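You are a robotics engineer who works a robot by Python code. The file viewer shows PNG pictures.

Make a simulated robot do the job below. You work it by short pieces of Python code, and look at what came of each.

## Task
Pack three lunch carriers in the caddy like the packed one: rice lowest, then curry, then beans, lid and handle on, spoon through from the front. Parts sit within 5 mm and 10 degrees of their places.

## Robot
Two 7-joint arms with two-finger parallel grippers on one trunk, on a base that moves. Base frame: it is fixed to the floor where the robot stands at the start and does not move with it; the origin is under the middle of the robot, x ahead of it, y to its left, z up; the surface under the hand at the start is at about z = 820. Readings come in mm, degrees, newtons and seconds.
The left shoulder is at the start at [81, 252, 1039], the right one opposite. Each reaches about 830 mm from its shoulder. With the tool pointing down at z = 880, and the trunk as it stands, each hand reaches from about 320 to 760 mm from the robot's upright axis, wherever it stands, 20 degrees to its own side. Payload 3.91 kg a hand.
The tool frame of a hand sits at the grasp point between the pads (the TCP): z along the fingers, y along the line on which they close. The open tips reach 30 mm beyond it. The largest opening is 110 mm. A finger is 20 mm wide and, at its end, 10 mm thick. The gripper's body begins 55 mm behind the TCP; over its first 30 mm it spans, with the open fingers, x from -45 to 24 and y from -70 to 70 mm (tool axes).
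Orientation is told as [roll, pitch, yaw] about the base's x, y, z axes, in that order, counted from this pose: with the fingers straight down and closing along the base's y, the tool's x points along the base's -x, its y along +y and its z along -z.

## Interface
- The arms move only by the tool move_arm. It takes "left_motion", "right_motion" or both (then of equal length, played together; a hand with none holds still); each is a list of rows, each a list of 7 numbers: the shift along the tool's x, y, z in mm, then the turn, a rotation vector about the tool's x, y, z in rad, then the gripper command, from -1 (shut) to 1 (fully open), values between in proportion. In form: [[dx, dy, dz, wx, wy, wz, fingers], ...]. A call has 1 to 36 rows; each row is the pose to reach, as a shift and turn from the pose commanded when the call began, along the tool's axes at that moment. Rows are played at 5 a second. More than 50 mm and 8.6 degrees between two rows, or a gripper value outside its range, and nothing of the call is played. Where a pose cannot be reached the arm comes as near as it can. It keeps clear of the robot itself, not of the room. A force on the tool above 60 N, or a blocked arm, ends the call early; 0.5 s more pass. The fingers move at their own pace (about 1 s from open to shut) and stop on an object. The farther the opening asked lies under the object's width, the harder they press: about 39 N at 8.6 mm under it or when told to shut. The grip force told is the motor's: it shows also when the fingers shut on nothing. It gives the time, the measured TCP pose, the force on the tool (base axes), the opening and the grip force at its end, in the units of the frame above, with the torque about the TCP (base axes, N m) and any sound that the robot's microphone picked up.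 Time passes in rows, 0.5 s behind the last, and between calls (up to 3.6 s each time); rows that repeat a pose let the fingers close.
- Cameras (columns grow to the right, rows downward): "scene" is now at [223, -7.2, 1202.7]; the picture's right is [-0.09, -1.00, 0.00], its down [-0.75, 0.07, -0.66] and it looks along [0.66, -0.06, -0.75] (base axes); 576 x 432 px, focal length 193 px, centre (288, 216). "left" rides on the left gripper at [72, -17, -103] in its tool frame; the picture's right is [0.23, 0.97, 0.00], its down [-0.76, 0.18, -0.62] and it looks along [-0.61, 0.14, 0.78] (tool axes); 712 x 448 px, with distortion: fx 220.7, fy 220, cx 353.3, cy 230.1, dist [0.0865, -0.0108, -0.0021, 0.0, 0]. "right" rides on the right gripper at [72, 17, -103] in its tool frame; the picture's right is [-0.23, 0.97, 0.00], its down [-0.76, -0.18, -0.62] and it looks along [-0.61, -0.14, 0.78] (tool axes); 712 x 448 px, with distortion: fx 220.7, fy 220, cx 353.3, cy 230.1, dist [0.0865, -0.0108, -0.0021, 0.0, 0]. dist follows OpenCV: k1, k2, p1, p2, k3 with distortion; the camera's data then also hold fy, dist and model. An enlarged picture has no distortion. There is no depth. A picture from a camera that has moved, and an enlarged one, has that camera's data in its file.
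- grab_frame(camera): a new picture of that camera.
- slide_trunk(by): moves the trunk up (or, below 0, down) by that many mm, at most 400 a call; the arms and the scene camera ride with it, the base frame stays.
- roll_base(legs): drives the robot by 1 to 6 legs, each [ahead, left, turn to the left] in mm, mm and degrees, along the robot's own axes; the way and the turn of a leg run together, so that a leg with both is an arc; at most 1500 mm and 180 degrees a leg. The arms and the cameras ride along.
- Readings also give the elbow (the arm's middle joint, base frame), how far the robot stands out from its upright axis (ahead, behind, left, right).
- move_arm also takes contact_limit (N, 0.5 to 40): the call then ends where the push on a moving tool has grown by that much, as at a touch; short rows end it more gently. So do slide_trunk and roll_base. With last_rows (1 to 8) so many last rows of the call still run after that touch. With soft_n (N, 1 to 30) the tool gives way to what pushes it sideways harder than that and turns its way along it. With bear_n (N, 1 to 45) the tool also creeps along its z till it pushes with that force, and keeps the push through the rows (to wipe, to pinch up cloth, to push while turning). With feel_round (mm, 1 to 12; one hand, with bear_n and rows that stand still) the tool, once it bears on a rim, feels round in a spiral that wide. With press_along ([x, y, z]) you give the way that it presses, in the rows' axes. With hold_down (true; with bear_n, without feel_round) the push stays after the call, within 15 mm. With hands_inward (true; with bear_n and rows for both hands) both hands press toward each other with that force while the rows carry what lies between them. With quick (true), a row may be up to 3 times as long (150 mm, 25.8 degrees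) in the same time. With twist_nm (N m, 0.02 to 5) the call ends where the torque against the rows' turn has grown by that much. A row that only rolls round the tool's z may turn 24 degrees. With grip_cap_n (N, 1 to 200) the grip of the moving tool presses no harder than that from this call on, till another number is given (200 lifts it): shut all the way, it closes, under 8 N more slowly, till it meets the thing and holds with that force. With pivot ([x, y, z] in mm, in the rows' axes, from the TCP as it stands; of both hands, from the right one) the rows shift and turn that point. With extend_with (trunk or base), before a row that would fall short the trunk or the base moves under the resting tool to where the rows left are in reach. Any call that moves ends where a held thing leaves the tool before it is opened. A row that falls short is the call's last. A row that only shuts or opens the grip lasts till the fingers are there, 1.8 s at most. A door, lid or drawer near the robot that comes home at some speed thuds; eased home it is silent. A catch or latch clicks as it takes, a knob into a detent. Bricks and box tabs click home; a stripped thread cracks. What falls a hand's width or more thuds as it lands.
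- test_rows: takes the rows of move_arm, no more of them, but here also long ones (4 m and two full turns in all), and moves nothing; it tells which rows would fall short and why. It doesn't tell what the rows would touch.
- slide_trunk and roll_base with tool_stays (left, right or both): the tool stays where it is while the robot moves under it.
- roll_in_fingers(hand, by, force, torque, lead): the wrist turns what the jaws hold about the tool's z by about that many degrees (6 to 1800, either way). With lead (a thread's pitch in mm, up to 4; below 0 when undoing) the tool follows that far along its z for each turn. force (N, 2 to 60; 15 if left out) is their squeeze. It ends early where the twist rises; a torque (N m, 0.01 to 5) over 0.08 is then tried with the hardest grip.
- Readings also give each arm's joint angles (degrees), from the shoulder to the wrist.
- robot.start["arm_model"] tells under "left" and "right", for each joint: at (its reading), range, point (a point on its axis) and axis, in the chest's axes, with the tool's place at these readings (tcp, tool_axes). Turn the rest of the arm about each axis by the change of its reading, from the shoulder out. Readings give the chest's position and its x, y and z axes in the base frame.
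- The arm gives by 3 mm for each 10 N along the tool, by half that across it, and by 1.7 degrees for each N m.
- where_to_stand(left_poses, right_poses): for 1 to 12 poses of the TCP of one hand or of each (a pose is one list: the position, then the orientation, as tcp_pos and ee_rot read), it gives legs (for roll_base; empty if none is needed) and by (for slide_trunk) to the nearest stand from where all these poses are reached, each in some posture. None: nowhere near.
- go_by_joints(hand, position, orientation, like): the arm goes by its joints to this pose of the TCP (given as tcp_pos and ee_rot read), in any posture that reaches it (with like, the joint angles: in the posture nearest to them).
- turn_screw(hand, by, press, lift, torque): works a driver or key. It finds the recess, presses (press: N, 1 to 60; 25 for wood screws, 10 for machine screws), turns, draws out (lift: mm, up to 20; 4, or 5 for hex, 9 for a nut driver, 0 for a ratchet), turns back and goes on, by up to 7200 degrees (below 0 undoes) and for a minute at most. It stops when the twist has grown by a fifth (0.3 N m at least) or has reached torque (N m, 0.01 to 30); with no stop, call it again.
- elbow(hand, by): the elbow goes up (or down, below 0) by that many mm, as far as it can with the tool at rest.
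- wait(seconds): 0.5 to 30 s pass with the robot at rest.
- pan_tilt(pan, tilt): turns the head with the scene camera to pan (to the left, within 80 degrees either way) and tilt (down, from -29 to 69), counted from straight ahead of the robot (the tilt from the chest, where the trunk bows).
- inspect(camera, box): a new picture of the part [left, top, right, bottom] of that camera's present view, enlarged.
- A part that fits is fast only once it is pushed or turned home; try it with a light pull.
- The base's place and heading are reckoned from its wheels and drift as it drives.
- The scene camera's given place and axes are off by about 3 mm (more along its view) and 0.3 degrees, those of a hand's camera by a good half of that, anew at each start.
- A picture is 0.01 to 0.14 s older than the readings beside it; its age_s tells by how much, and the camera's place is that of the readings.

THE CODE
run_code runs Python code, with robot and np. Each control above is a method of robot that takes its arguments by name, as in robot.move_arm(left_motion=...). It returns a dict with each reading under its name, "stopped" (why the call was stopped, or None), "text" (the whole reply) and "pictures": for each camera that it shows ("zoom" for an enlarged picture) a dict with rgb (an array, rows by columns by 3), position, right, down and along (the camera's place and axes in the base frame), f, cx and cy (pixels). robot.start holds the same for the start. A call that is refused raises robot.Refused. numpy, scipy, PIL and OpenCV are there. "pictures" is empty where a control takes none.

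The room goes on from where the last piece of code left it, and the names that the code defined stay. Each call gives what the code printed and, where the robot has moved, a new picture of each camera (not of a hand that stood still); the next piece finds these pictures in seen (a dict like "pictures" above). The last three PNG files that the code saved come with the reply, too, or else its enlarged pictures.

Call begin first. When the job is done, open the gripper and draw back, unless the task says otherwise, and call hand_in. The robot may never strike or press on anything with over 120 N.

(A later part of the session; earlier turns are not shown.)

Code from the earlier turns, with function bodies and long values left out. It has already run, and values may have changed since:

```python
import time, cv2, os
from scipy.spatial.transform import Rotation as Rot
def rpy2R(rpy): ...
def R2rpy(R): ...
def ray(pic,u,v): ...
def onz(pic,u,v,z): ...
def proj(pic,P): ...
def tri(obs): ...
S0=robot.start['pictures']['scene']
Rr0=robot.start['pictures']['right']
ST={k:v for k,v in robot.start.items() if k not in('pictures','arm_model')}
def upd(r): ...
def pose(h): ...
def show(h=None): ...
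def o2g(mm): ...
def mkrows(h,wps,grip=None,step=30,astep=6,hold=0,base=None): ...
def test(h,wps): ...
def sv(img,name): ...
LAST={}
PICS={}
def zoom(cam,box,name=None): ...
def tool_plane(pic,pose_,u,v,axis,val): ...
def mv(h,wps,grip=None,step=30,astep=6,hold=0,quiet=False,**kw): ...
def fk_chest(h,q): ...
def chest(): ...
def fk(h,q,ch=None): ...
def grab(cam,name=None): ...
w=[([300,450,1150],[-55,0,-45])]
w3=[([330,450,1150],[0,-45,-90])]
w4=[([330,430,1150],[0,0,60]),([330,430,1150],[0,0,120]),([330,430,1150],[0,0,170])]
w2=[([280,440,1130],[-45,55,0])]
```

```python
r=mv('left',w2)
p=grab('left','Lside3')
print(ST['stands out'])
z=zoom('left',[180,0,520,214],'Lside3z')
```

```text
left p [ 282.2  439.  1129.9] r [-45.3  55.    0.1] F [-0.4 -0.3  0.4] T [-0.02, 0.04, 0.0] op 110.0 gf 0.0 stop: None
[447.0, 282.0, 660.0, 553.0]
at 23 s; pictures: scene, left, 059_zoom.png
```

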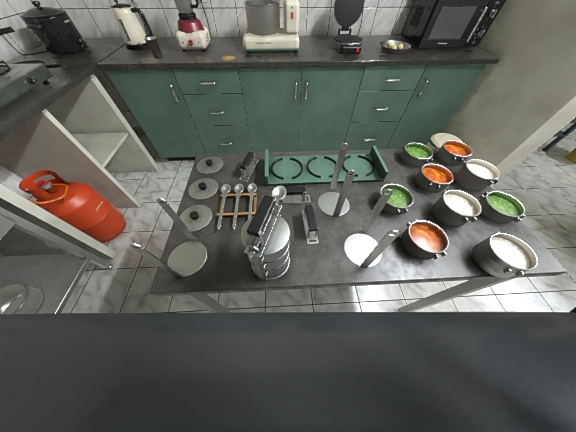

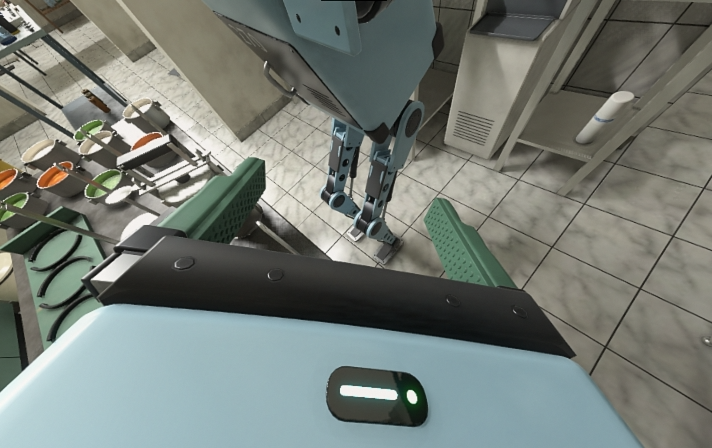

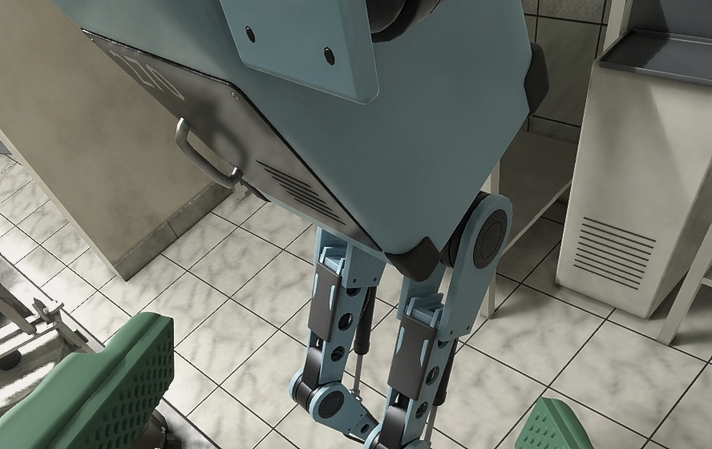

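```python
def ony(pic,u,v,y):
    o,d=ray(pic,u,v); return o+d*(y-o[1])/d[1]
z=PICS['Lside3z']
for n,(u,v,y) in dict(barL=(180,135,60),barM=(200,165,0),barR=(232,183,-60),plateTop=(82,30,100),plateCorner=(236,85,110),plateBot=(382,253,110),corner=(420,280,130),kneeR=(296,390,-90),thighL=(400,350,90)).items():
    print(n,ony(z,u,v,y))
print('kneeL',tri([(PICS['Lside2'],402,160),(PICS['Lside3'],358,222)]))
print('kneeR',tri([(PICS['Lside2'],362,133),(PICS['Lside3'],323,194)]))
print('toeL',onz(PICS['Lside2'],433,187,0),onz(PICS['Lside3'],381,261,0))
print('tablecorner',tri([(PICS['Lside2'],399,217),(PICS['Lside'],459,106),(PICS['S2'],149,292),(S0,69,351)]))
print('legfoot',onz(PICS['Lside'],531,118,0),onz(S0,222,368,0),onz(S0,411,332,0))
print('tablecornerR',tri([(PICS['S2'],568,272),(PICS['R2'],177,152),(Rr0,140,173)]))
```

```text
barL [ 150.    60.  1045.9]
barM [124.1   0.  988.9]
barR [ 76.2 -60.  922.4]
plateTop [ 189.4  100.  1137.7]
plateCorner [ 110.6  110.  1072.3]
plateBot [ 10.2 110.  848.5]
corner [-25.2 130.  789.5]
kneeR [124.3 -90.  531.4]
thighL [ -0.3  90.  649.3]
kneeL (array([180.4, 243.7, 752.6]), [5.2, 5.2])
kneeR (array([126.3, -64.9, 554.3]), [6.3, 6.3])
toeL [ 85.1 114.    0. ] [ 82.7 123.8   0. ]
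tablecorner (array([295.7, 349.2, 816. ]), [2.7, 4.0, 3.4, 3.1])
legfoot [329.1 324.2   0. ] [316.6 309.    0. ] [ 378.3 -692.1    0. ]
tablecornerR (array([ 350.1, -754.1,  812.1]), [1.1, 1.3, 2.4])
at 23 s; pictures: none, as the robot has not moved
```

```python
t0=time.time()
r=mv('left',[([330,450,1150],[-45,10,0]),([420,380,1160],[0,0,0])])
print(time.time()-t0)
CAL={'left':[],'right':[],'scene':[]}
def shot(h,boxes):
    full=grab(h);d=dict(full=full,pose=pose(h) if h!='scene' else None,zs=[],base=list(ST['robot x, y, heading']))
    for b in boxes: d['zs'].append(zoom(h,b))
    CAL[h].append(d);return d
LB=[[60,0,356,186],[230,0,526,186],[250,100,460,232]]
for p,rr in [([450,290,1130],[0,0,0]),([520,200,1130],[0,0,0]),([560,180,1130],[0,0,60]),([520,200,1130],[0,0,120]),([480,200,1130],[0,0,175])]:
    t=test('left',[(p,rr)])
    if 'every row' not in t: print(p,rr,t);continue
    mv('left',[(p,rr)],astep=8);shot('left',LB);print(time.time()-t0)
```

```text
left p [ 420.2  379.3 1159.4] r [-0.1  0.2 -0.3] F [-0.1  0.4 -0.3] T [-0.02, -0.01, -0.02] op 110.0 gf 0.0 stop: None
3.4518320560455322
left p [ 451.1  290.1 1130.8] r [ 0.2 -0.3  0.4] F [-1.  -0.5  0.7] T [-0.01, -0.01, -0.01] op 110.0 gf 0.0 stop: None
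11.575139999389648
left p [ 519.6  198.6 1132.1] r [-0.1  0.1 -0.1] F [0.2 0.7 0.1] T [0.01, -0.02, -0.03] op 110.0 gf 0.1 stop: None
19.985097646713257
[560, 180, 1130] [0, 0, 60] left hand would fall short: row 1 (row 1: joint 2 at its end (1 is at the shoulder); short by 17.0 mm and 22.0 degrees; another posture of the arm reaches the last pose; with extend_with the robot looks for a place from which the rows are in reach)
left p [ 517.7  201.  1128.2] r [  0.2  -0.2 119.9] F [ 0.  -0.1  0.7] T [0.01, 0.01, -0.01] op 110.0 gf 0.1 stop: None
30.313633680343628
left p [ 481.   199.8 1128.7] r [  0.1   0.1 174.9] F [-0.5 -0.2  0.3] T [0.03, -0.01, 0.01] op 110.0 gf 0.1 stop: None
39.25399827957153
at 35 s; pictures: scene, left, 084_zoom.png, 085_zoom.png, 086_zoom.png
```

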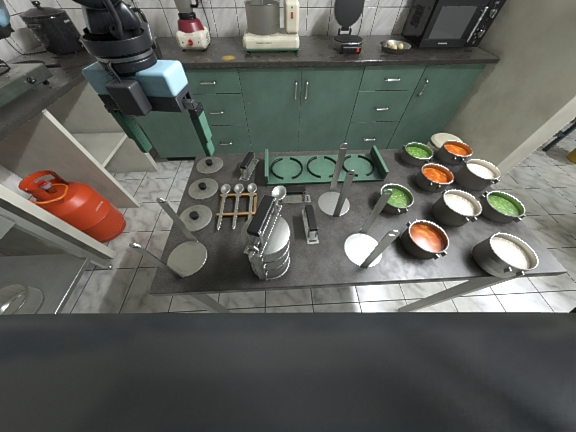

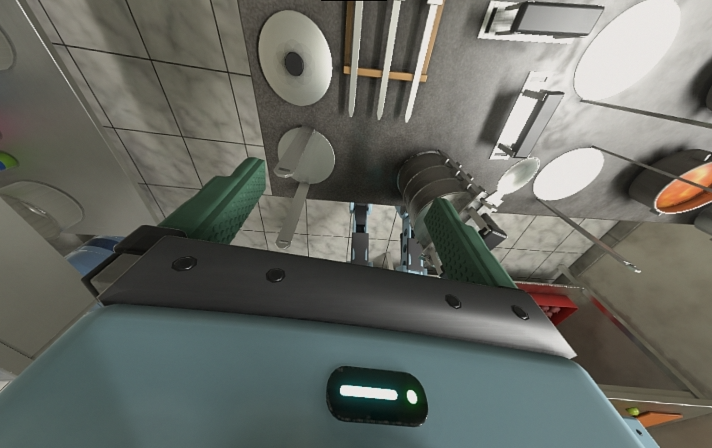

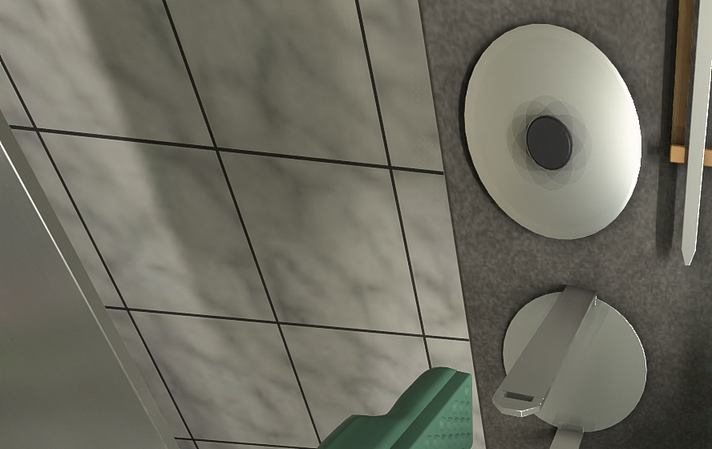

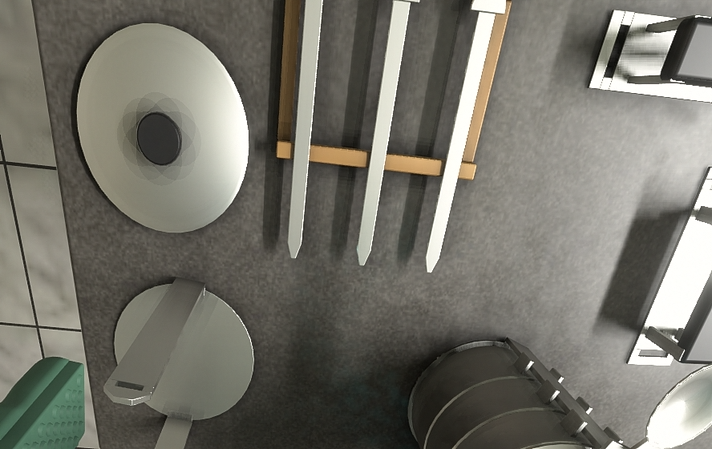

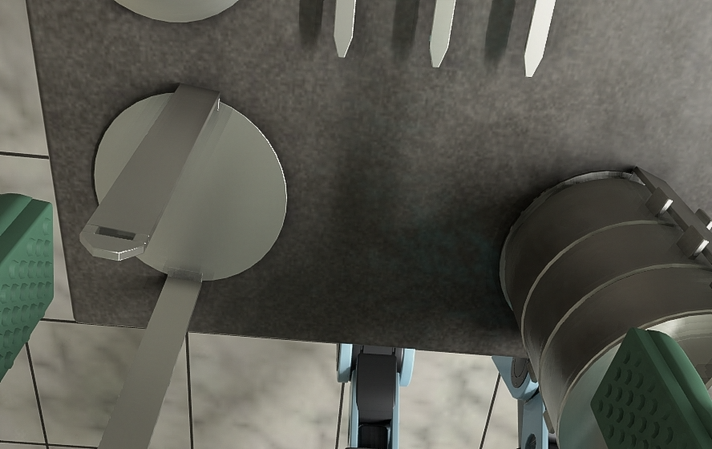

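```python
def trymv(h,p,rr,**k):
    t=test(h,[(p,rr)])
    if 'every row' not in t: print('SKIP',p,rr,t[:150]);return False
    mv(h,[(p,rr)],astep=8,**k);return True
for p,rr in [([500,230,1130],[0,15,120]),([500,260,1130],[-15,0,60]),([560,250,1130],[0,20,20]),([440,200,1130],[15,-10,0]),([480,300,1130],[-20,0,0])]:
    if trymv('left',p,rr): shot('left',LB)
print(ST['right_joint angles'])
RB=[[180,0,476,186],[356,0,652,186],[250,100,460,232]]
for p,rr in [([400,-330,1150],[0,0,0]),([480,-380,1120],[0,0,0]),([480,-330,1120],[0,0,-60]),([480,-330,1120],[0,0,-120]),([450,-330,1120],[0,0,-170]),([480,-380,1120],[0,15,-110]),([480,-380,1120],[15,0,-50]),([520,-350,1120],[0,20,0]),([430,-300,1120],[-15,-10,10]),([480,-300,1120],[0,0,50])]:
    if trymv('right',p,rr): shot('right',RB)
```

```text
left p [ 499.4  231.4 1131.6] r [ -0.1  15.1 120. ] F [ 0.3  0.3 -0.2] T [-0.02, -0.01, -0.01] op 110.0 gf 0.0 stop: None
left p [ 500.4  259.8 1128.2] r [-14.7   0.   59.9] F [ 0.6 -0.4 -0.4] T [0.01, -0.01, 0.02] op 110.0 gf 0.0 stop: None
SKIP [560, 250, 1130] [0, 20, 20] left hand would fall short: row 1 (row 1: joint 2 at its end (1 is at the shoulder); short by 4.0 mm and 3.0 degrees; another posture of the arm reach
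left p [ 441.2  198.8 1129.7] r [ 15.3 -10.4   0.2] F [-0.2  0.3  0.6] T [0.0, 0.01, 0.0] op 110.0 gf 0.0 stop: None
left p [ 479.5  301.  1130.4] r [-20.4   0.2  -0.1] F [-0.6 -0.6 -0.2] T [0.01, -0.04, 0.02] op 110.0 gf 0.1 stop: None
[26.8, 135.8, 34.1, 111.5, 146.0, -97.5, 39.3]
right p [ 400.8 -331.4 1149.2] r [0.  0.2 0.2] F [ 0.3  0.1 -0.2] T [0.03, -0.02, 0.02] op 109.8 gf 0.1 stop: None
right p [ 478.8 -378.6 1123.2] r [ 0.2 -0.3 -0.4] F [ 0.  -0.6 -0.2] T [0.01, 0.01, 0.01] op 109.8 gf 0.1 stop: None
right p [ 479.4 -330.7 1118.7] r [  0.   -0.4 -59.8] F [ 0.2 -0.4  0.4] T [0.0, 0.0, -0.02] op 109.8 gf 0.0 stop: None
right p [ 479.8 -330.4 1118.7] r [  -0.2   -0.2 -120.2] F [-0.1 -0.4  0.4] T [0.0, 0.02, -0.02] op 109.8 gf 0.1 stop: None
SKIP [450, -330, 1120] [0, 0, -170] right hand would fall short: row 1 (row 1: joint 2, 7 at its end (1 is at the shoulder); short by 12.0 mm and 20.0 degrees; another posture of the arm
right p [ 480.7 -381.5 1121.3] r [   0.2   15.4 -109.7] F [ 0.6 -0.2 -0.8] T [0.0, 0.04, 0.02] op 109.8 gf 0.0 stop: None
right p [ 481.2 -378.4 1118.2] r [ 14.8  -0.1 -50.1] F [ 0.2 -0.1  0.5] T [0.03, 0.01, -0.01] op 109.8 gf 0.0 stop: None
right p [ 519.1 -349.3 1123.3] r [ 0.2 20.1  0. ] F [ 0.3  0.3 -0.6] T [0.03, 0.0, -0.02] op 109.8 gf 0.1 stop: None
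right p [ 430.4 -299.1 1120. ] r [-15.  -10.2  10.1] F [-0.5 -0.1  0.4] T [-0.05, 0.01, 0.0] op 109.8 gf 0.1 stop: None
right p [ 481.6 -300.7 1118.1] r [ 0.3  0.2 50. ] F [0.2 0.2 0.4] T [-0.03, 0.01, -0.04] op 109.8 gf 0.0 stop: None
at 58 s; pictures: scene, right, left, 165_zoom.png, 166_zoom.png, 167_zoom.png
```

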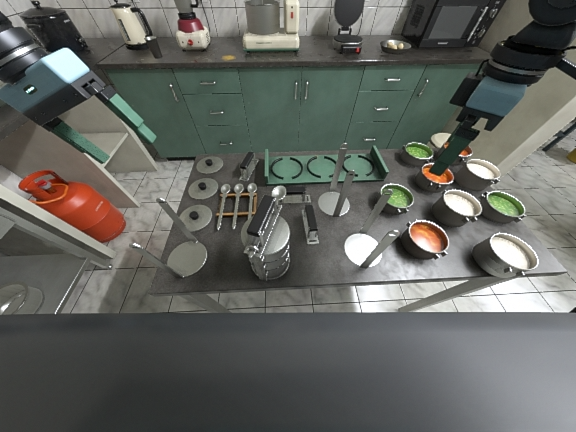

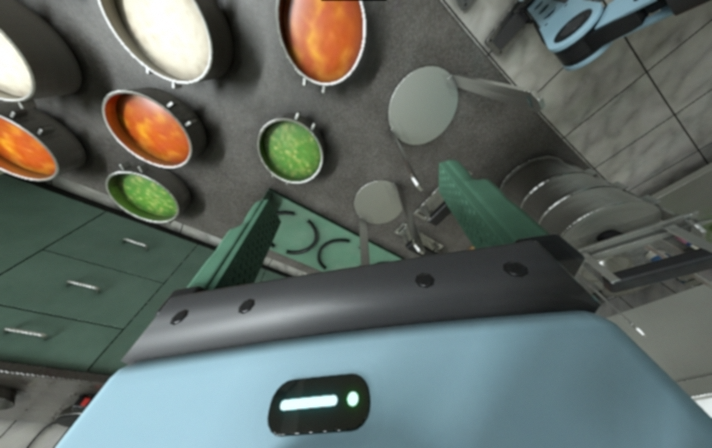

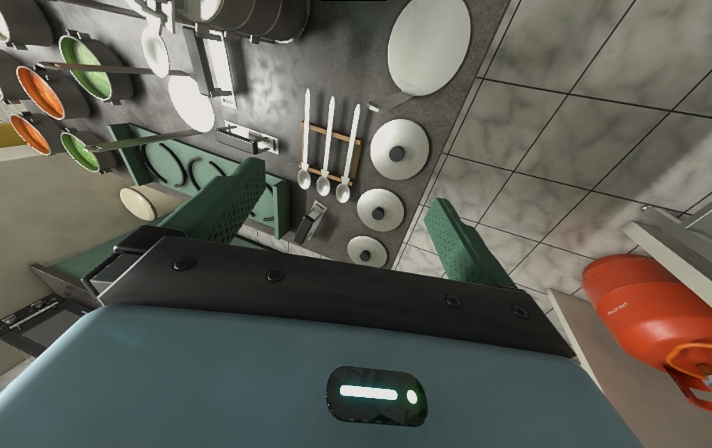

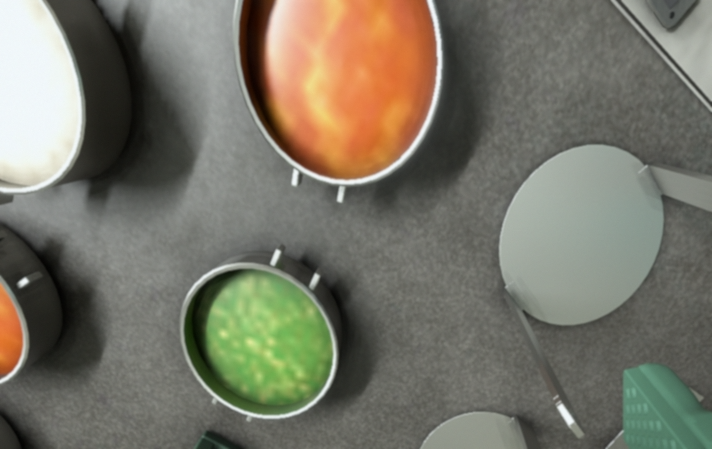

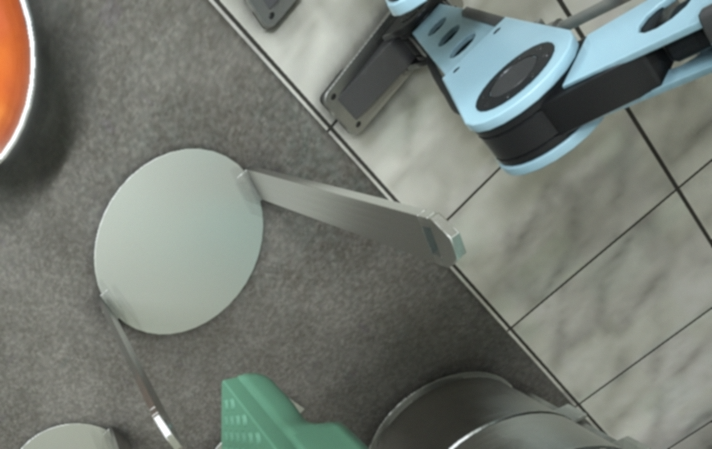

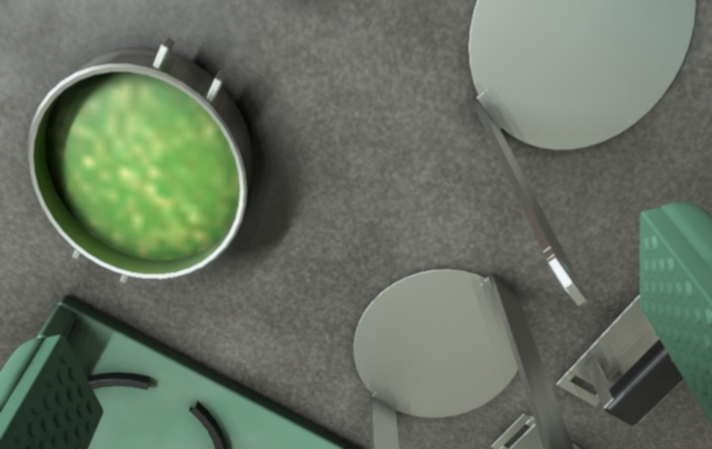

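```python
for pan,tilt in [(0,55),(25,50),(-30,50),(-10,40)]:
    upd(robot.pan_tilt(pan=pan,tilt=tilt))
    full=grab('scene');d=dict(full=full,zs=[],base=list(ST['robot x, y, heading']))
    for P in [(400,170,820),(480,-60,820),(470,-300,820),(440,-530,820)]:
        u,v=proj(full,P)[0]
        b=[u-60,v-45,u+60,v+45]
        if b[0]>0 and b[1]>0 and b[2]<576 and b[3]<432: d['zs'].append(zoom('scene',b))
    CAL['scene'].append(d);print(pan,tilt,len(d['zs']))
upd(robot.pan_tilt(pan=0,tilt=55))
def ortho(pic,x0,x1,y0,y1,z,res=0.5,gray=True):
    xs=np.arange(x1,x0,-res);ys=np.arange(y1,y0,-res)
    X,Y=np.meshgrid(xs,ys,indexing='ij')
    P=np.stack([X.ravel(),Y.ravel(),np.full(X.size,z)],1)
    uv=proj(pic,P);front=((P-pic['position'])@np.array(pic['along']))>10
    H,W=pic['rgb'].shape[:2]
    mu=(uv[:,0]-PXO).reshape(X.shape).astype(np.float32);mv_=(uv[:,1]-PXO).reshape(X.shape).astype(np.float32)
    ok=(front.reshape(X.shape))&(mu>1)&(mu<W-2)&(mv_>1)&(mv_<H-2)
    im=pic['rgb'].astype(np.float32)
    if gray: im=im.mean(2)
    o=cv2.remap(im,mu,mv_,cv2.INTER_CUBIC)
    o[~ok]=0
    return o,ok
PXO=0.5
print(os.cpu_count())
```

```text
0 55 4
25 50 3
-30 50 4
-10 40 4
2
at 64 s; pictures: scene, 189_zoom.png, 190_zoom.png, 191_zoom.png
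```

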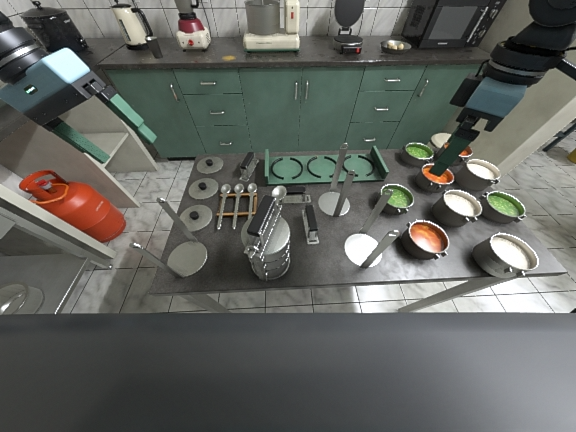

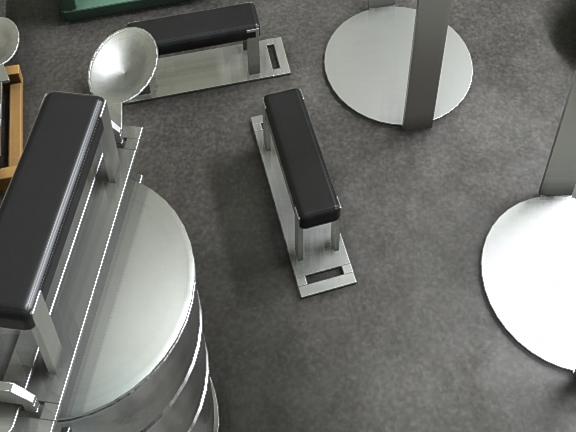

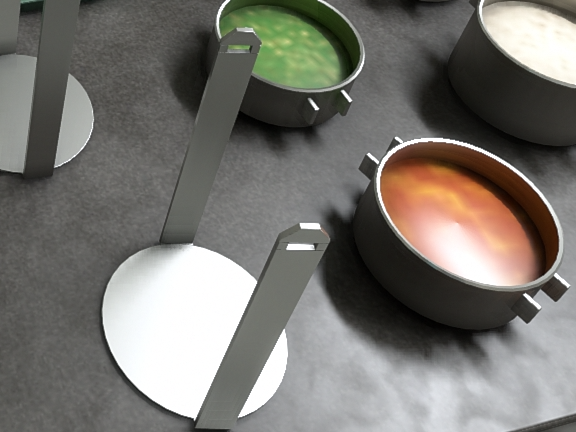

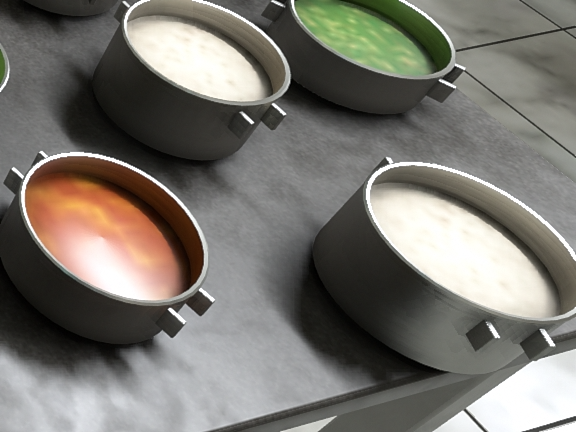

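```python
t0=time.time()
X0,X1,Y0,Y1,RES=300,720,-720,350,0.6
def prep(p):
    o,ok=ortho(p,X0,X1,Y0,Y1,817.,RES)
    lo=cv2.GaussianBlur(o,(0,0),5);hp=(cv2.GaussianBlur(o,(0,0),1.0)-lo)/(lo+20)
    bad=(~ok)|(np.abs(hp)>0.10)
    bad=cv2.dilate(bad.astype(np.uint8),np.ones((5,5),np.uint8))>0
    return hp.astype(np.float32),bad
VIEWS=[]
for cam in CAL:
    for i,d in enumerate(CAL[cam]):
        for p in d['zs']:
            hp,bad=prep(p);VIEWS.append(dict(cam=cam,i=i,p=p,hp=hp,ib=cv2.integral(bad.astype(np.uint8))))
print(len(VIEWS),time.time()-t0)
H,W=VIEWS[0]['hp'].shape;hw=20;sr=14
def nbad(v,r,c,k): 
    I=v['ib'];return I[r+k,c+k]-I[r-k,c+k]-I[r+k,c-k]+I[r-k,c-k]
M=[]
for r in range(hw+sr+1,H-hw-sr-1,36):
    for c in range(hw+sr+1,W-hw-sr-1,36):
        vs=[k for k,v in enumerate(VIEWS) if nbad(v,r,c,hw+4)==0]
        for ia,a in enumerate(vs):
            for b in vs[ia+1:]:
                A,B=VIEWS[a],VIEWS[b]
                if A['cam']==B['cam'] and A['i']==B['i']: continue
                res=cv2.matchTemplate(B['hp'][r-hw-sr:r+hw+sr,c-hw-sr:c+hw+sr],A['hp'][r-hw:r+hw,c-hw:c+hw],cv2.TM_CCOEFF_NORMED)
                _,mx,_,(j,i)=cv2.minMaxLoc(res)
                if mx<0.6 or i in(0,2*sr) or j in (0,2*sr): continue
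                r2=res.copy();r2[max(0,i-4):i+5,max(0,j-4):j+5]=-1
                if r2.max()>mx-0.2: continue
                di=0.5*(res[i-1,j]-res[i+1,j])/(res[i-1,j]-2*mx+res[i+1,j]);dj=0.5*(res[i,j-1]-res[i,j+1])/(res[i,j-1]-2*mx+res[i,j+1])
                Pa=np.array([X1-(r-0.5)*RES,Y1-(c-0.5)*RES,817.]);Pb=Pa-np.array([(i+di-sr)*RES,(j+dj-sr)*RES,0])
                M.append((a,b,Pa,Pb,mx))
print(len(M),time.time()-t0)
from collections import Counter
print(Counter((VIEWS[a]['cam'],VIEWS[b]['cam']) for a,b,*_ in M))
print(np.std([m[2]-m[3] for m in M],0))
```

```text
66 12.456857681274414
7167 18.0876042842865
Counter({('right', 'right'): 3702, ('right', 'scene'): 1184, ('left', 'left'): 1018, ('left', 'scene'): 500, ('scene', 'scene'): 430, ('left', 'right'): 333})
[1.9 2.4 0. ]
at 64 s; pictures: none, as the robot has not moved
```

```python
from scipy.optimize import least_squares
def camR(p): 
    R=np.stack([p['right'],p['down'],p['along']],1).astype(float)
    U,_,Vt=np.linalg.svd(R);return U@Vt
cams=['left','right','scene']
vR=np.array([camR(v['p']) for v in VIEWS]);vO=np.array([v['p']['position'] for v in VIEWS],float);vC=np.array([cams.index(v['cam']) for v in VIEWS])
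shots=sorted(set((v['cam'],v['i']) for v in VIEWS));vS=np.array([shots.index((v['cam'],v['i'])) for v in VIEWS])
ia=np.array([m[0] for m in M]);ib=np.array([m[1] for m in M]);Pa=np.array([m[2] for m in M]);Pb=np.array([m[3] for m in M])
da=np.einsum('nji,nj->ni',vR[ia],Pa-vO[ia]);db=np.einsum('nji,nj->ni',vR[ib],Pb-vO[ib])
def resid(x,per=False):
    dR=np.array([Rot.from_rotvec(np.radians(x[6*k+3:6*k+6])).as_matrix() for k in range(3)]);dt=np.array([x[6*k:6*k+3] for k in range(3)])
    R=vR@dR[vC];O=vO+np.einsum('nij,nj->ni',vR,dt[vC])
    pri=[x[0:3]/3,x[3:6]/.3,x[6:9]/3,x[9:12]/.3,x[12:15]/5,x[15:18]/.5]
    if per:
        e=x[19:].reshape(-1,6);O=O+e[vS,:3];R=Rot.from_rotvec(np.radians(e[vS,3:])).as_matrix()@R
        pri+=[(e[:,:3]/0.3).ravel(),(e[:,3:]/0.04).ravel()]
    def hit(i,d):
        D=np.einsum('nij,nj->ni',R[i],d);return O[i]+D*((x[18]-O[i,2])/D[:,2])[:,None]
    return np.concatenate([((hit(ia,da)-hit(ib,db))[:,:2]).ravel()]+[np.concatenate(pri)*1.0])
x=np.zeros(19);x[18]=817
s=least_squares(resid,x,loss='soft_l1',f_scale=0.5)
np.set_printoptions(precision=2)
print(s.x[:18].reshape(3,6),s.x[18]);rr=s.fun[:2*len(M)].reshape(-1,2);print('median',np.median(np.linalg.norm(rr,axis=1)),np.percentile(np.linalg.norm(rr,axis=1),[75,90,97]))
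for k,sh in enumerate(shots):
    m1=vS[ia]==k;m2=vS[ib]==k;e=np.concatenate([rr[m1],-rr[m2]]);print(sh,len(e),np.median(e,0) if len(e) else None)
XC=s.x.copy()
```

```text
[[-0.02 -2.21  0.73 -0.23  0.1   0.  ]
 [ 2.76  0.73  4.48  0.48 -0.25 -0.28]
 [ 3.03  2.72 -0.7   0.29  0.14 -0.01]] 817.3461216593914
median 1.0920744862517369 [1.56 2.06 2.64]
('left', 0) 378 [0.65 0.33]
('left', 1) 304 [-0.07  0.76]
('left', 2) 391 [-0.4  -0.75]
('left', 3) 562 [-0.71  0.38]
('left', 4) 487 [ 0.38 -0.26]
('left', 5) 76 [ 1.17 -1.07]
('left', 6) 226 [-0.19  0.11]
('left', 7) 445 [-0.51 -0.94]
('right', 0) 1462 [0.57 0.92]
('right', 1) 1029 [ 0.49 -0.02]
('right', 2) 863 [-0.09  0.2 ]
('right', 3) 434 [-0.24 -0.91]
('right', 4) 842 [0.83 0.06]
('right', 5) 767 [-1.5  -0.95]
('right', 6) 1340 [-0.82 -0.53]
('right', 7) 1097 [-0.69  1.35]
('right', 8) 1087 [ 0.85 -0.64]
('scene', 0) 730 [-0.25  0.08]
('scene', 1) 498 [ 0.47 -0.06]
('scene', 2) 660 [-0.46  0.41]
('scene', 3) 656 [ 0.63 -0.11]
at 64 s; pictures: none, as the robot has not moved
```

```python
t0=time.time()
sub=np.random.RandomState(0).permutation(len(M))[:3000]
ia_,ib_,da_,db_=ia,ib,da,db
ia,ib,da,db=ia_[sub],ib_[sub],da_[sub],db_[sub]
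def resid2(x,sp=0.4,sa=0.08):
    dR=np.array([Rot.from_rotvec(np.radians(x[6*k+3:6*k+6])).as_matrix() for k in range(3)]);dt=np.array([x[6*k:6*k+3] for k in range(3)])
    R=vR@dR[vC];O=vO+np.einsum('nij,nj->ni',vR,dt[vC])
    pri=[x[0:3]/1.5,x[3:6]/.15,x[6:9]/1.5,x[9:12]/.15,x[12:15]/3,x[15:18]/.3]
    e=x[19:].reshape(-1,6);O=O+e[vS,:3];R=Rot.from_rotvec(np.radians(e[vS,3:])).as_matrix()@R
    pri+=[(e[:,:3]/sp).ravel(),(e[:,3:]/sa).ravel()]
    def hit(i,d):
        D=np.einsum('nij,nj->ni',R[i],d);return O[i]+D*((x[18]-O[i,2])/D[:,2])[:,None]
    r=((hit(ia,da)-hit(ib,db))[:,:2]).ravel()/0.5
    r=r/(1+r*r)**0.25
    return np.concatenate([r]+pri)
x=np.concatenate([XC,np.zeros(6*len(shots))])
s=least_squares(resid2,x,max_nfev=15)
print(s.x[:18].reshape(3,6),s.x[18]);rr=s.fun[:2*len(sub)].reshape(-1,2)*0.5;print('median',np.median(np.linalg.norm(rr,axis=1)),np.percentile(np.linalg.norm(rr,axis=1),[75,90,97]))
for k,sh in enumerate(shots): print(sh,s.x[19+6*k:25+6*k])
cov=np.linalg.inv(s.jac.T@s.jac);print(np.sqrt(np.diag(cov))[:19])
XC2=s.x.copy();print(time.time()-t0)
```

```text
[[ 0.91 -0.68  1.02 -0.09 -0.04 -0.01]
 [ 0.82 -0.88  1.5   0.11 -0.05 -0.17]
 [ 1.73  0.99 -1.42  0.2   0.26 -0.  ]] 818.909327630114
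median 0.05003358904294562 [0.08 0.11 0.24]
('left', 0) [-0.04 -0.18 -0.13 -0.03  0.01  0.02]
('left', 1) [ 0.19 -0.42 -0.59 -0.06 -0.02  0.03]
('left', 2) [ 0.16  0.14  0.08  0.03 -0.04 -0.02]
('left', 3) [ 0.26 -0.28 -0.35 -0.03 -0.1  -0.04]
('left', 4) [ 0.11 -0.05  0.26 -0.03 -0.01  0.02]
('left', 5) [-0.29  0.15  0.02  0.04  0.08 -0.01]
('left', 6) [ 0.18  0.06  0.16  0.   -0.06  0.01]
('left', 7) [ 0.06  0.44  0.33  0.02 -0.09  0.  ]
('right', 0) [-0.3  -0.67 -0.29 -0.    0.06 -0.04]
('right', 1) [-0.12 -0.03  0.1   0.01  0.04  0.03]
('right', 2) [ 0.03 -0.2  -0.04 -0.02 -0.02 -0.02]
('right', 3) [-0.09  0.25  0.7   0.07  0.03  0.08]
('right', 4) [-0.28  0.01 -0.3   0.03  0.09 -0.01]
('right', 5) [ 0.76  0.31  0.38  0.11 -0.1  -0.05]
('right', 6) [-0.05  0.59  0.28 -0.01 -0.01  0.04]
('right', 7) [-0.22 -0.74  0.46 -0.08 -0.1  -0.04]
('right', 8) [-0.23  0.74 -1.06  0.05  0.06  0.08]
('scene', 0) [-0.04 -0.05 -0.16 -0.   -0.02 -0.  ]
('scene', 1) [-0.07  0.08  0.04  0.01  0.01  0.  ]
('scene', 2) [ 0.18 -0.09  0.05 -0.02  0.01 -0.01]
('scene', 3) [-0.2  -0.06  0.04 -0.    0.01  0.  ]
[0.3  0.48 0.53 0.05 0.04 0.04 0.23 0.4  0.52 0.04 0.04 0.04 0.42 0.52 0.57 0.05 0.05 0.05 0.59]
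2.365790843963623
at 64 s; pictures: none, as the robot has not moved
```

```python
CC={c:(XC2[6*k:6*k+3].copy(),Rot.from_rotvec(np.radians(XC2[6*k+3:6*k+6])).as_matrix()) for k,c in enumerate(cams)}
ZT=818.9
def fix(p,cam,e=None):
    R=camR(p);q=dict(p);O=np.array(p['position'],float)+R@CC[cam][0];R=R@CC[cam][1]
    if e is not None: O=O+e[:3];R=Rot.from_rotvec(np.radians(e[3:])).as_matrix()@R
    q.update(position=O,right=R[:,0],down=R[:,1],along=R[:,2],cam=cam);return q
CV=[fix(v['p'],v['cam'],XC2[19+6*vS[k]:25+6*vS[k]]) for k,v in enumerate(VIEWS)]
def grab(cam,name=None):
    p=fix(robot.grab_frame(camera=cam)['pictures'][cam],cam)
    if name: PICS[name]=p
    LAST[cam]=p
    return p
def zoom(cam,box,name=None):
    p=fix(robot.inspect(camera=cam,box=[int(round(b)) for b in box])['pictures']['zoom'],cam)
    if name: PICS[name]=p
    return p
def zat(cam,P,k=4,name=None,fresh=False):
    full=grab(cam) if (fresh or cam not in LAST) else LAST[cam]
    H,W=full['rgb'].shape[:2];u,v=proj(full,P)[0];w,h=W/k,H/k
    u=np.clip(u,w/2,W-w/2);v=np.clip(v,h/2,H-h/2)
    return zoom(cam,[u-w/2,v-h/2,u+w/2,v+h/2],name)
# texture map of the table
MX0,MX1,MY0,MY1=290,900,-760,400
acc=[]
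for p in CV:
    o,ok=ortho(p,MX0,MX1,MY0,MY1,ZT,RES)
    lo=cv2.GaussianBlur(o,(0,0),5);hp=(cv2.GaussianBlur(o,(0,0),1.0)-lo)/(lo+20)
    bad=cv2.dilate(((~ok)|(np.abs(hp)>0.10)).astype(np.uint8),np.ones((13,13),np.uint8))>0
    hp[bad]=np.nan;acc.append(hp.astype(np.float16))
acc=np.array(acc);cnt=(~np.isnan(acc)).sum(0);MAP=np.nansum(acc,0,dtype=np.float32)/np.maximum(cnt,1);del acc
for v in VIEWS: v.pop('hp',None);v.pop('ib',None)
mv('right',[([420,-350,1150],[0,0,0])],astep=8)
mv('left',[([440,300,1110],[0,0,0])])
grab('left')
a=zat('left',[380,265,820],3,'fL1')
sv(np.clip(128+MAP*2500,0,255)[::2,::2],'map.png')
sv(a['rgb'],'a.png')
```

```text
right p [ 420.  -350.8 1150.6] r [0.2 0.1 0.1] F [-0.3 -1.   0.2] T [-0.03, 0.0, 0.01] op 109.8 gf 0.2 stop: None
left p [ 438.4  301.1 1110.7] r [-0.1  0.  -0.1] F [-0.4 -0.5  0.1] T [0.03, -0.04, -0.03] op 110.0 gf 0.1 stop: None
at 67 s; pictures: scene, right, left, map.png, a.png
```

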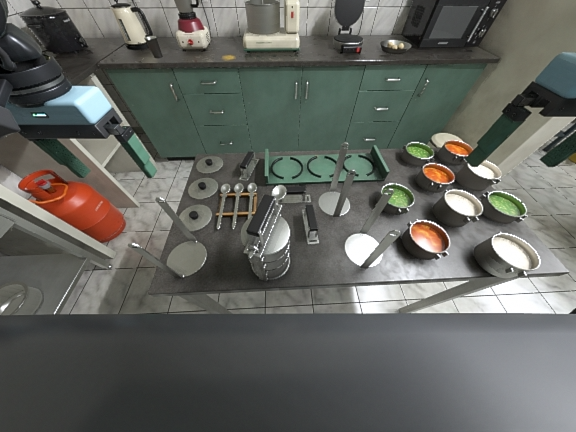

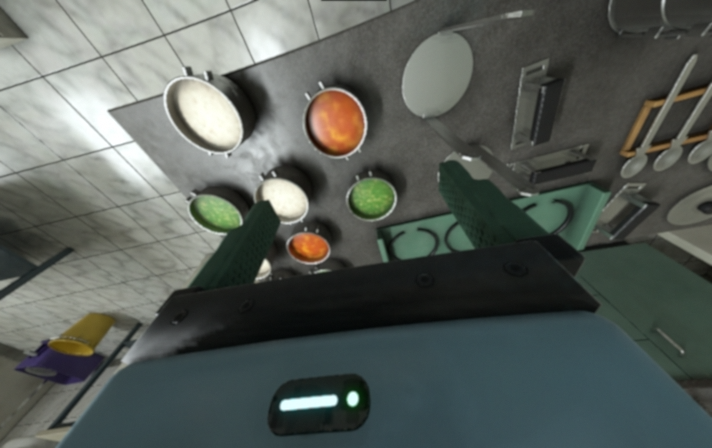

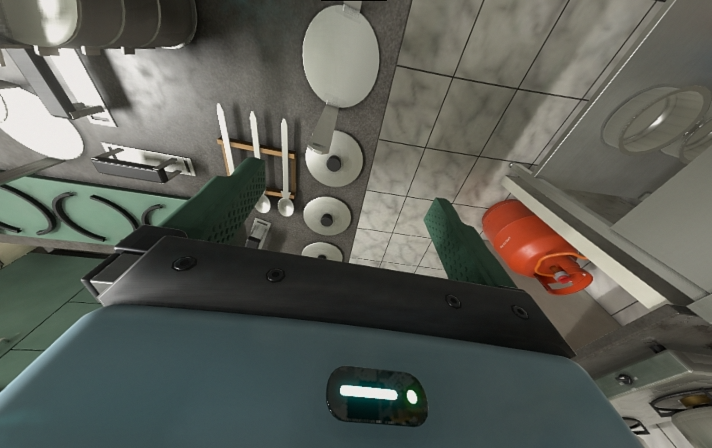

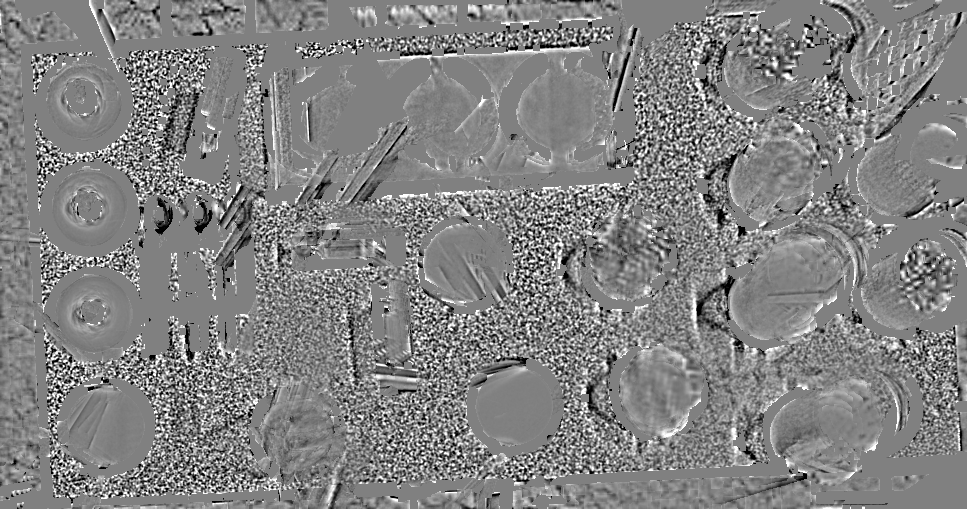

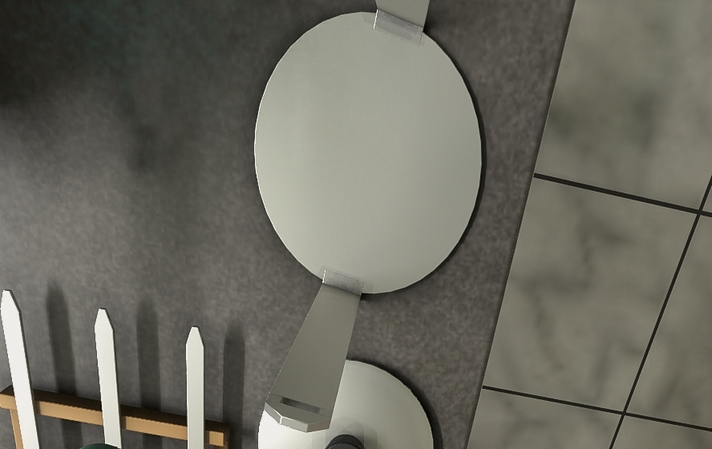

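```python
def pview(pic,O,ex,ey,hx,hy,res=0.3,grid=10,lab=20,lines=None,gain=1.0):
    # picture right = ex, up = ey ; centred at O
    O=np.array(O,float);ex=np.array(ex,float);ey=np.array(ey,float)
    a=np.arange(-hx,hx,res)+res/2;b=np.arange(hy,-hy,-res)-res/2
    A,B=np.meshgrid(a,b);P=O+A.ravel()[:,None]*ex+B.ravel()[:,None]*ey
    uv=proj(pic,P)-PXO;front=((P-pic['position'])@np.array(pic['along']))>5;uv[~front]=-10
    im=cv2.remap(np.ascontiguousarray(pic['rgb']),uv[:,0].reshape(A.shape).astype(np.float32),uv[:,1].reshape(A.shape).astype(np.float32),cv2.INTER_CUBIC)
    if gain!=1: im=np.clip(255*(im/255.)**(1/gain),0,255).astype(np.uint8)
    im=np.ascontiguousarray(im);H,W=im.shape[:2]
    if grid:
        for g in np.arange(-(hx//grid)*grid,hx,grid):
            for k in np.arange(-(hy//grid)*grid,hy,grid):
                c=(int((g+hx)/res),int((hy-k)/res));cv2.circle(im,c,1 if (g or k) else 2,(0,255,255),-1)
            if g%lab==0: cv2.putText(im,'%d'%g,(int((g+hx)/res)-8,H-3),0,0.35,(255,255,0),1)
        for k in np.arange(-(hy//grid)*grid,hy,grid):
            if k%lab==0: cv2.putText(im,'%d'%k,(1,int((hy-k)/res)+4),0,0.35,(255,255,0),1)
    if lines is not None:
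        n=np.cross(ex,ey);o=pic['position']
        for L in lines:
            L=np.array(L,float);d=L-o;Q=o+d*(((O-o)@n)/(d@n))[:,None]-O
            pts=np.stack([(Q@ex+hx)/res-.5,(hy-Q@ey)/res-.5],1)
            cv2.polylines(im,[np.round(pts*16).astype(np.int32)],False,(255,0,255),1,cv2.LINE_AA,4)
    return im
def top(pic,x,y,z,h=65,res=0.3,yaw=0,hy=None,**k):
    c,s=np.cos(np.radians(yaw)),np.sin(np.radians(yaw))
    return pview(pic,[x,y,z],[s,-c,0],[c,s,0],h,hy or h,res,**k)
def mont(ims,name,cols=3):
    H=max(i.shape[0] for i in ims);W=max(i.shape[1] for i in ims);cols=min(cols,len(ims));rows=(len(ims)+cols-1)//cols
    o=np.zeros((rows*H,cols*W,3),np.uint8)
    for k,i in enumerate(ims): o[(k//cols)*H:(k//cols)*H+i.shape[0],(k%cols)*W:(k%cols)*W+i.shape[1]]=i
    sv(o,name)
def views_of(Ps,pics=None,m=5):
    out=[]
    for k,p in enumerate(pics or CV):
        uv=proj(p,Ps);H,W=p['rgb'].shape[:2];fr=(np.atleast_2d(Ps)-p['position'])@p['along']>0
        if (fr&(uv[:,0]>m)&(uv[:,0]<W-m)&(uv[:,1]>m)&(uv[:,1]<H-m)).all(): out.append(k)
    return out
def sq(x,y,z,h): return np.array([[x+h,y,z],[x-h,y,z],[x,y+h,z],[x,y-h,z]])
ks=views_of(sq(412,-213,822,52));print([(k,CV[k]['cam']) for k in ks])
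mont([top(CV[k],412,-213,822,h=65,res=0.4) for k in ks[::max(1,len(ks)//6)][:6]],'a.png')
ks=views_of(sq(430,-385,865,60));print([(k,CV[k]['cam']) for k in ks])
mont([top(CV[k],430,-385,865,h=70,res=0.4) for k in ks[::max(1,len(ks)//6)][:6]],'b.png')
```

```text
[(24, 'right'), (25, 'right'), (33, 'right'), (36, 'right'), (42, 'right'), (43, 'right'), (48, 'right'), (49, 'right'), (53, 'scene'), (60, 'scene'), (64, 'scene')]
[(24, 'right'), (27, 'right'), (30, 'right'), (33, 'right'), (35, 'right'), (38, 'right'), (39, 'right'), (42, 'right'), (60, 'scene'), (61, 'scene'), (64, 'scene'), (65, 'scene')]
at 67 s; pictures: a.png, b.png
```

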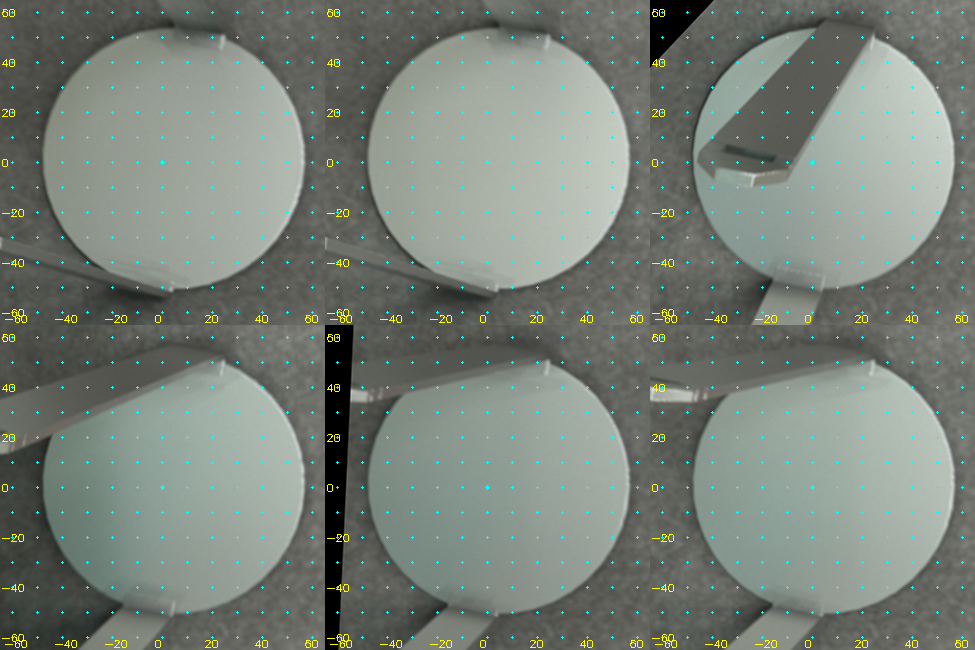

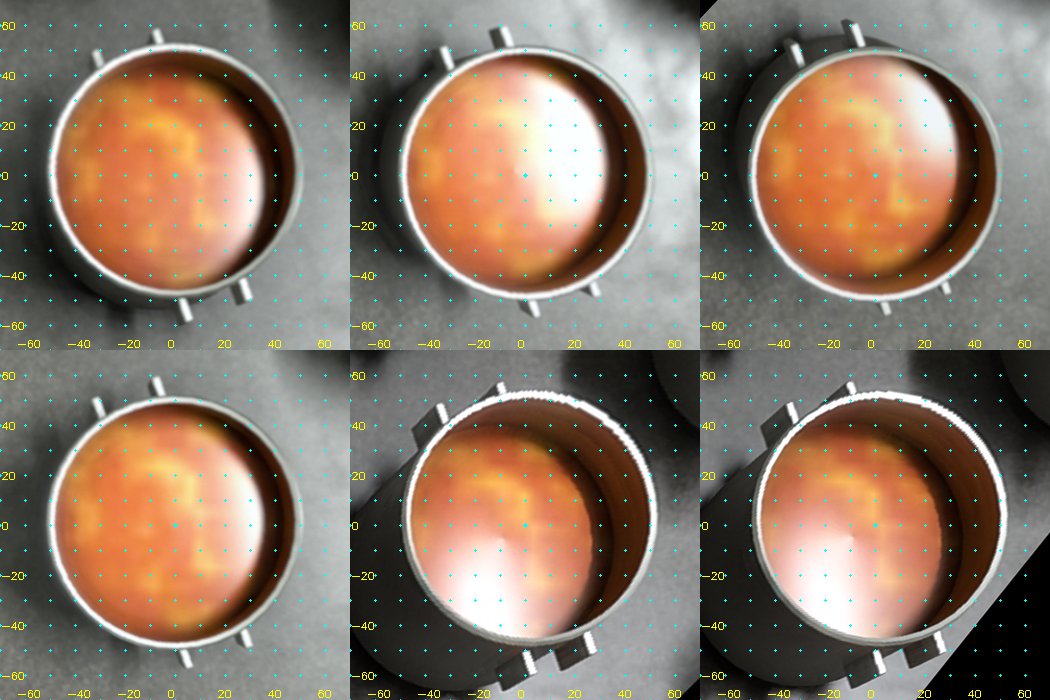

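```python
from scipy.optimize import minimize
def seg(a,b,n=None,ds=3.):
    a=np.array(a,float);b=np.array(b,float);n=n or max(2,int(np.linalg.norm(b-a)/ds)+1)
    return a+(b-a)*np.linspace(0,1,n)[:,None]
def circ(r,z,a0=0,a1=360,n=72):
    t=np.radians(np.linspace(a0,a1,n+1));return np.stack([r*np.cos(t),r*np.sin(t),np.full(n+1,z)],1)
def poly(ps,close=True,n=None):
    ps=list(ps)+([ps[0]] if close else []);return [seg(ps[i],ps[i+1],n) for i in range(len(ps)-1)]
def place(lines,x,y,z,yaw,roll=0,pitch=0):
    R=Rot.from_euler('xyz',[roll,pitch,yaw],degrees=True).as_matrix();return [L@R.T+np.array([x,y,z]) for L in lines]
def grads(p,s):
    key='_g%.1f'%s
    if key not in p:
        im=np.sqrt(p['rgb'].astype(np.float32)+10)
        im=cv2.GaussianBlur(im,(0,0),s)
        p[key]=(cv2.Sobel(im,cv2.CV_32F,1,0,ksize=3)*s/8,cv2.Sobel(im,cv2.CV_32F,0,1,ksize=3)*s/8)
    return p[key]
def score(lines,pics,s):
    A=np.concatenate([L[:-1] for L in lines]);B=np.concatenate([L[1:] for L in lines]);tot=0
    for p in pics:
        a=proj(p,A);b=proj(p,B);m=((a+b)/2-PXO).astype(np.float32);t=b-a;n=np.linalg.norm(t,axis=1)+1e-9
        gx,gy=grads(p,s)
        H,W=gx.shape[:2];x=m[:,0].astype(float);y=m[:,1].astype(float);ok=(x>1)&(x<W-2)&(y>1)&(y<H-2)
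        x=np.clip(x,0,W-2);y=np.clip(y,0,H-2);i=y.astype(int);j=x.astype(int);fy=(y-i)[:,None];fx=(x-j)[:,None]
        def bl(g): return g[i,j]*(1-fx)*(1-fy)+g[i,j+1]*fx*(1-fy)+g[i+1,j]*(1-fx)*fy+g[i+1,j+1]*fx*fy
        g=np.linalg.norm((bl(gx)*t[:,1:2]-bl(gy)*t[:,0:1])/n[:,None],axis=1)
        tot+=(np.log1p(g/0.3)*ok).sum()
    return tot/len(A)/len(pics)
def fit(fn,x0,steps,pics,scales=(3.,1.5,0.8)):
    x=np.array(x0,float);steps=np.array(steps,float);fr=steps>0
    for s in scales:
        def f(d):
            y=x.copy();y[fr]+=d*steps[fr];return -score(fn(y),pics,s)
        n=fr.sum();r=minimize(f,np.zeros(n),method='Nelder-Mead',options=dict(initial_simplex=np.vstack([np.zeros(n),np.eye(n)*s/3]),xatol=0.01,fatol=1e-5,maxfev=250*n))
        x[fr]+=r.x*steps[fr]
    for p in pics:
        for k in [k for k in p if k.startswith('_g')]: del p[k]
    return x,-r.fun
def over(p,lines,col=(255,0,255),crop=None,up=1):
    im=np.ascontiguousarray(p['rgb']).copy()
    if up!=1: im=cv2.resize(im,None,fx=up,fy=up,interpolation=cv2.INTER_CUBIC)
    for L in lines:
        uv=proj(p,L)*up-0.5
        if np.abs(uv).max()<1e4: cv2.polylines(im,[np.round(uv*16).astype(np.int32)],False,col,1,cv2.LINE_AA,4)
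    if crop is not None:
        uv=proj(p,np.concatenate(lines))*up;a=np.maximum(uv.min(0)-crop,0).astype(int);b=(uv.max(0)+crop).astype(int);im=im[a[1]:b[1],a[0]:b[0]]
    return im
# frame R: centre (413.5,-217), yaw -11
yaw=-11;ex=np.array([np.cos(np.radians(yaw)),np.sin(np.radians(yaw)),0]);ey=np.array([-ex[1],ex[0],0])
ims=[]
for sgn in(-1,1):
    O=np.array([413.5,-216.7,1000])+sgn*54*ex
    ks=views_of(np.array([O+[0,0,25],O-[0,0,20]]));print([(k,CV[k]['cam'],round(float((CV[k]['position']-O)@ex))) for k in ks])
    for k in ks:
        dd=CV[k]['position']-O
        if abs(dd@ex)/np.linalg.norm(dd)>0.2:
            ims.append(pview(CV[k],O+np.sign(dd@ex)*1.5*ex,-ey,[0,0,1],22,32,0.2,grid=5,lab=10));print(sgn,k)
mont(ims[:10],'a.png',5)
```

```text
[(25, 'right', -10), (49, 'right', 87), (53, 'scene', -222), (57, 'scene', -229), (60, 'scene', -220), (64, 'scene', -208)]
-1 49
-1 53
-1 57
-1 60
-1 64
[(24, 'right', -118), (25, 'right', -118), (28, 'right', -34), (33, 'right', 75), (36, 'right', 67), (43, 'right', 39), (45, 'right', -119), (46, 'right', -119), (50, 'right', -21), (60, 'scene', -328), (64, 'scene', -316)]
1 24
1 25
1 33
1 36
1 45
1 46
1 60
1 64
at 67 s; pictures: a.png
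```

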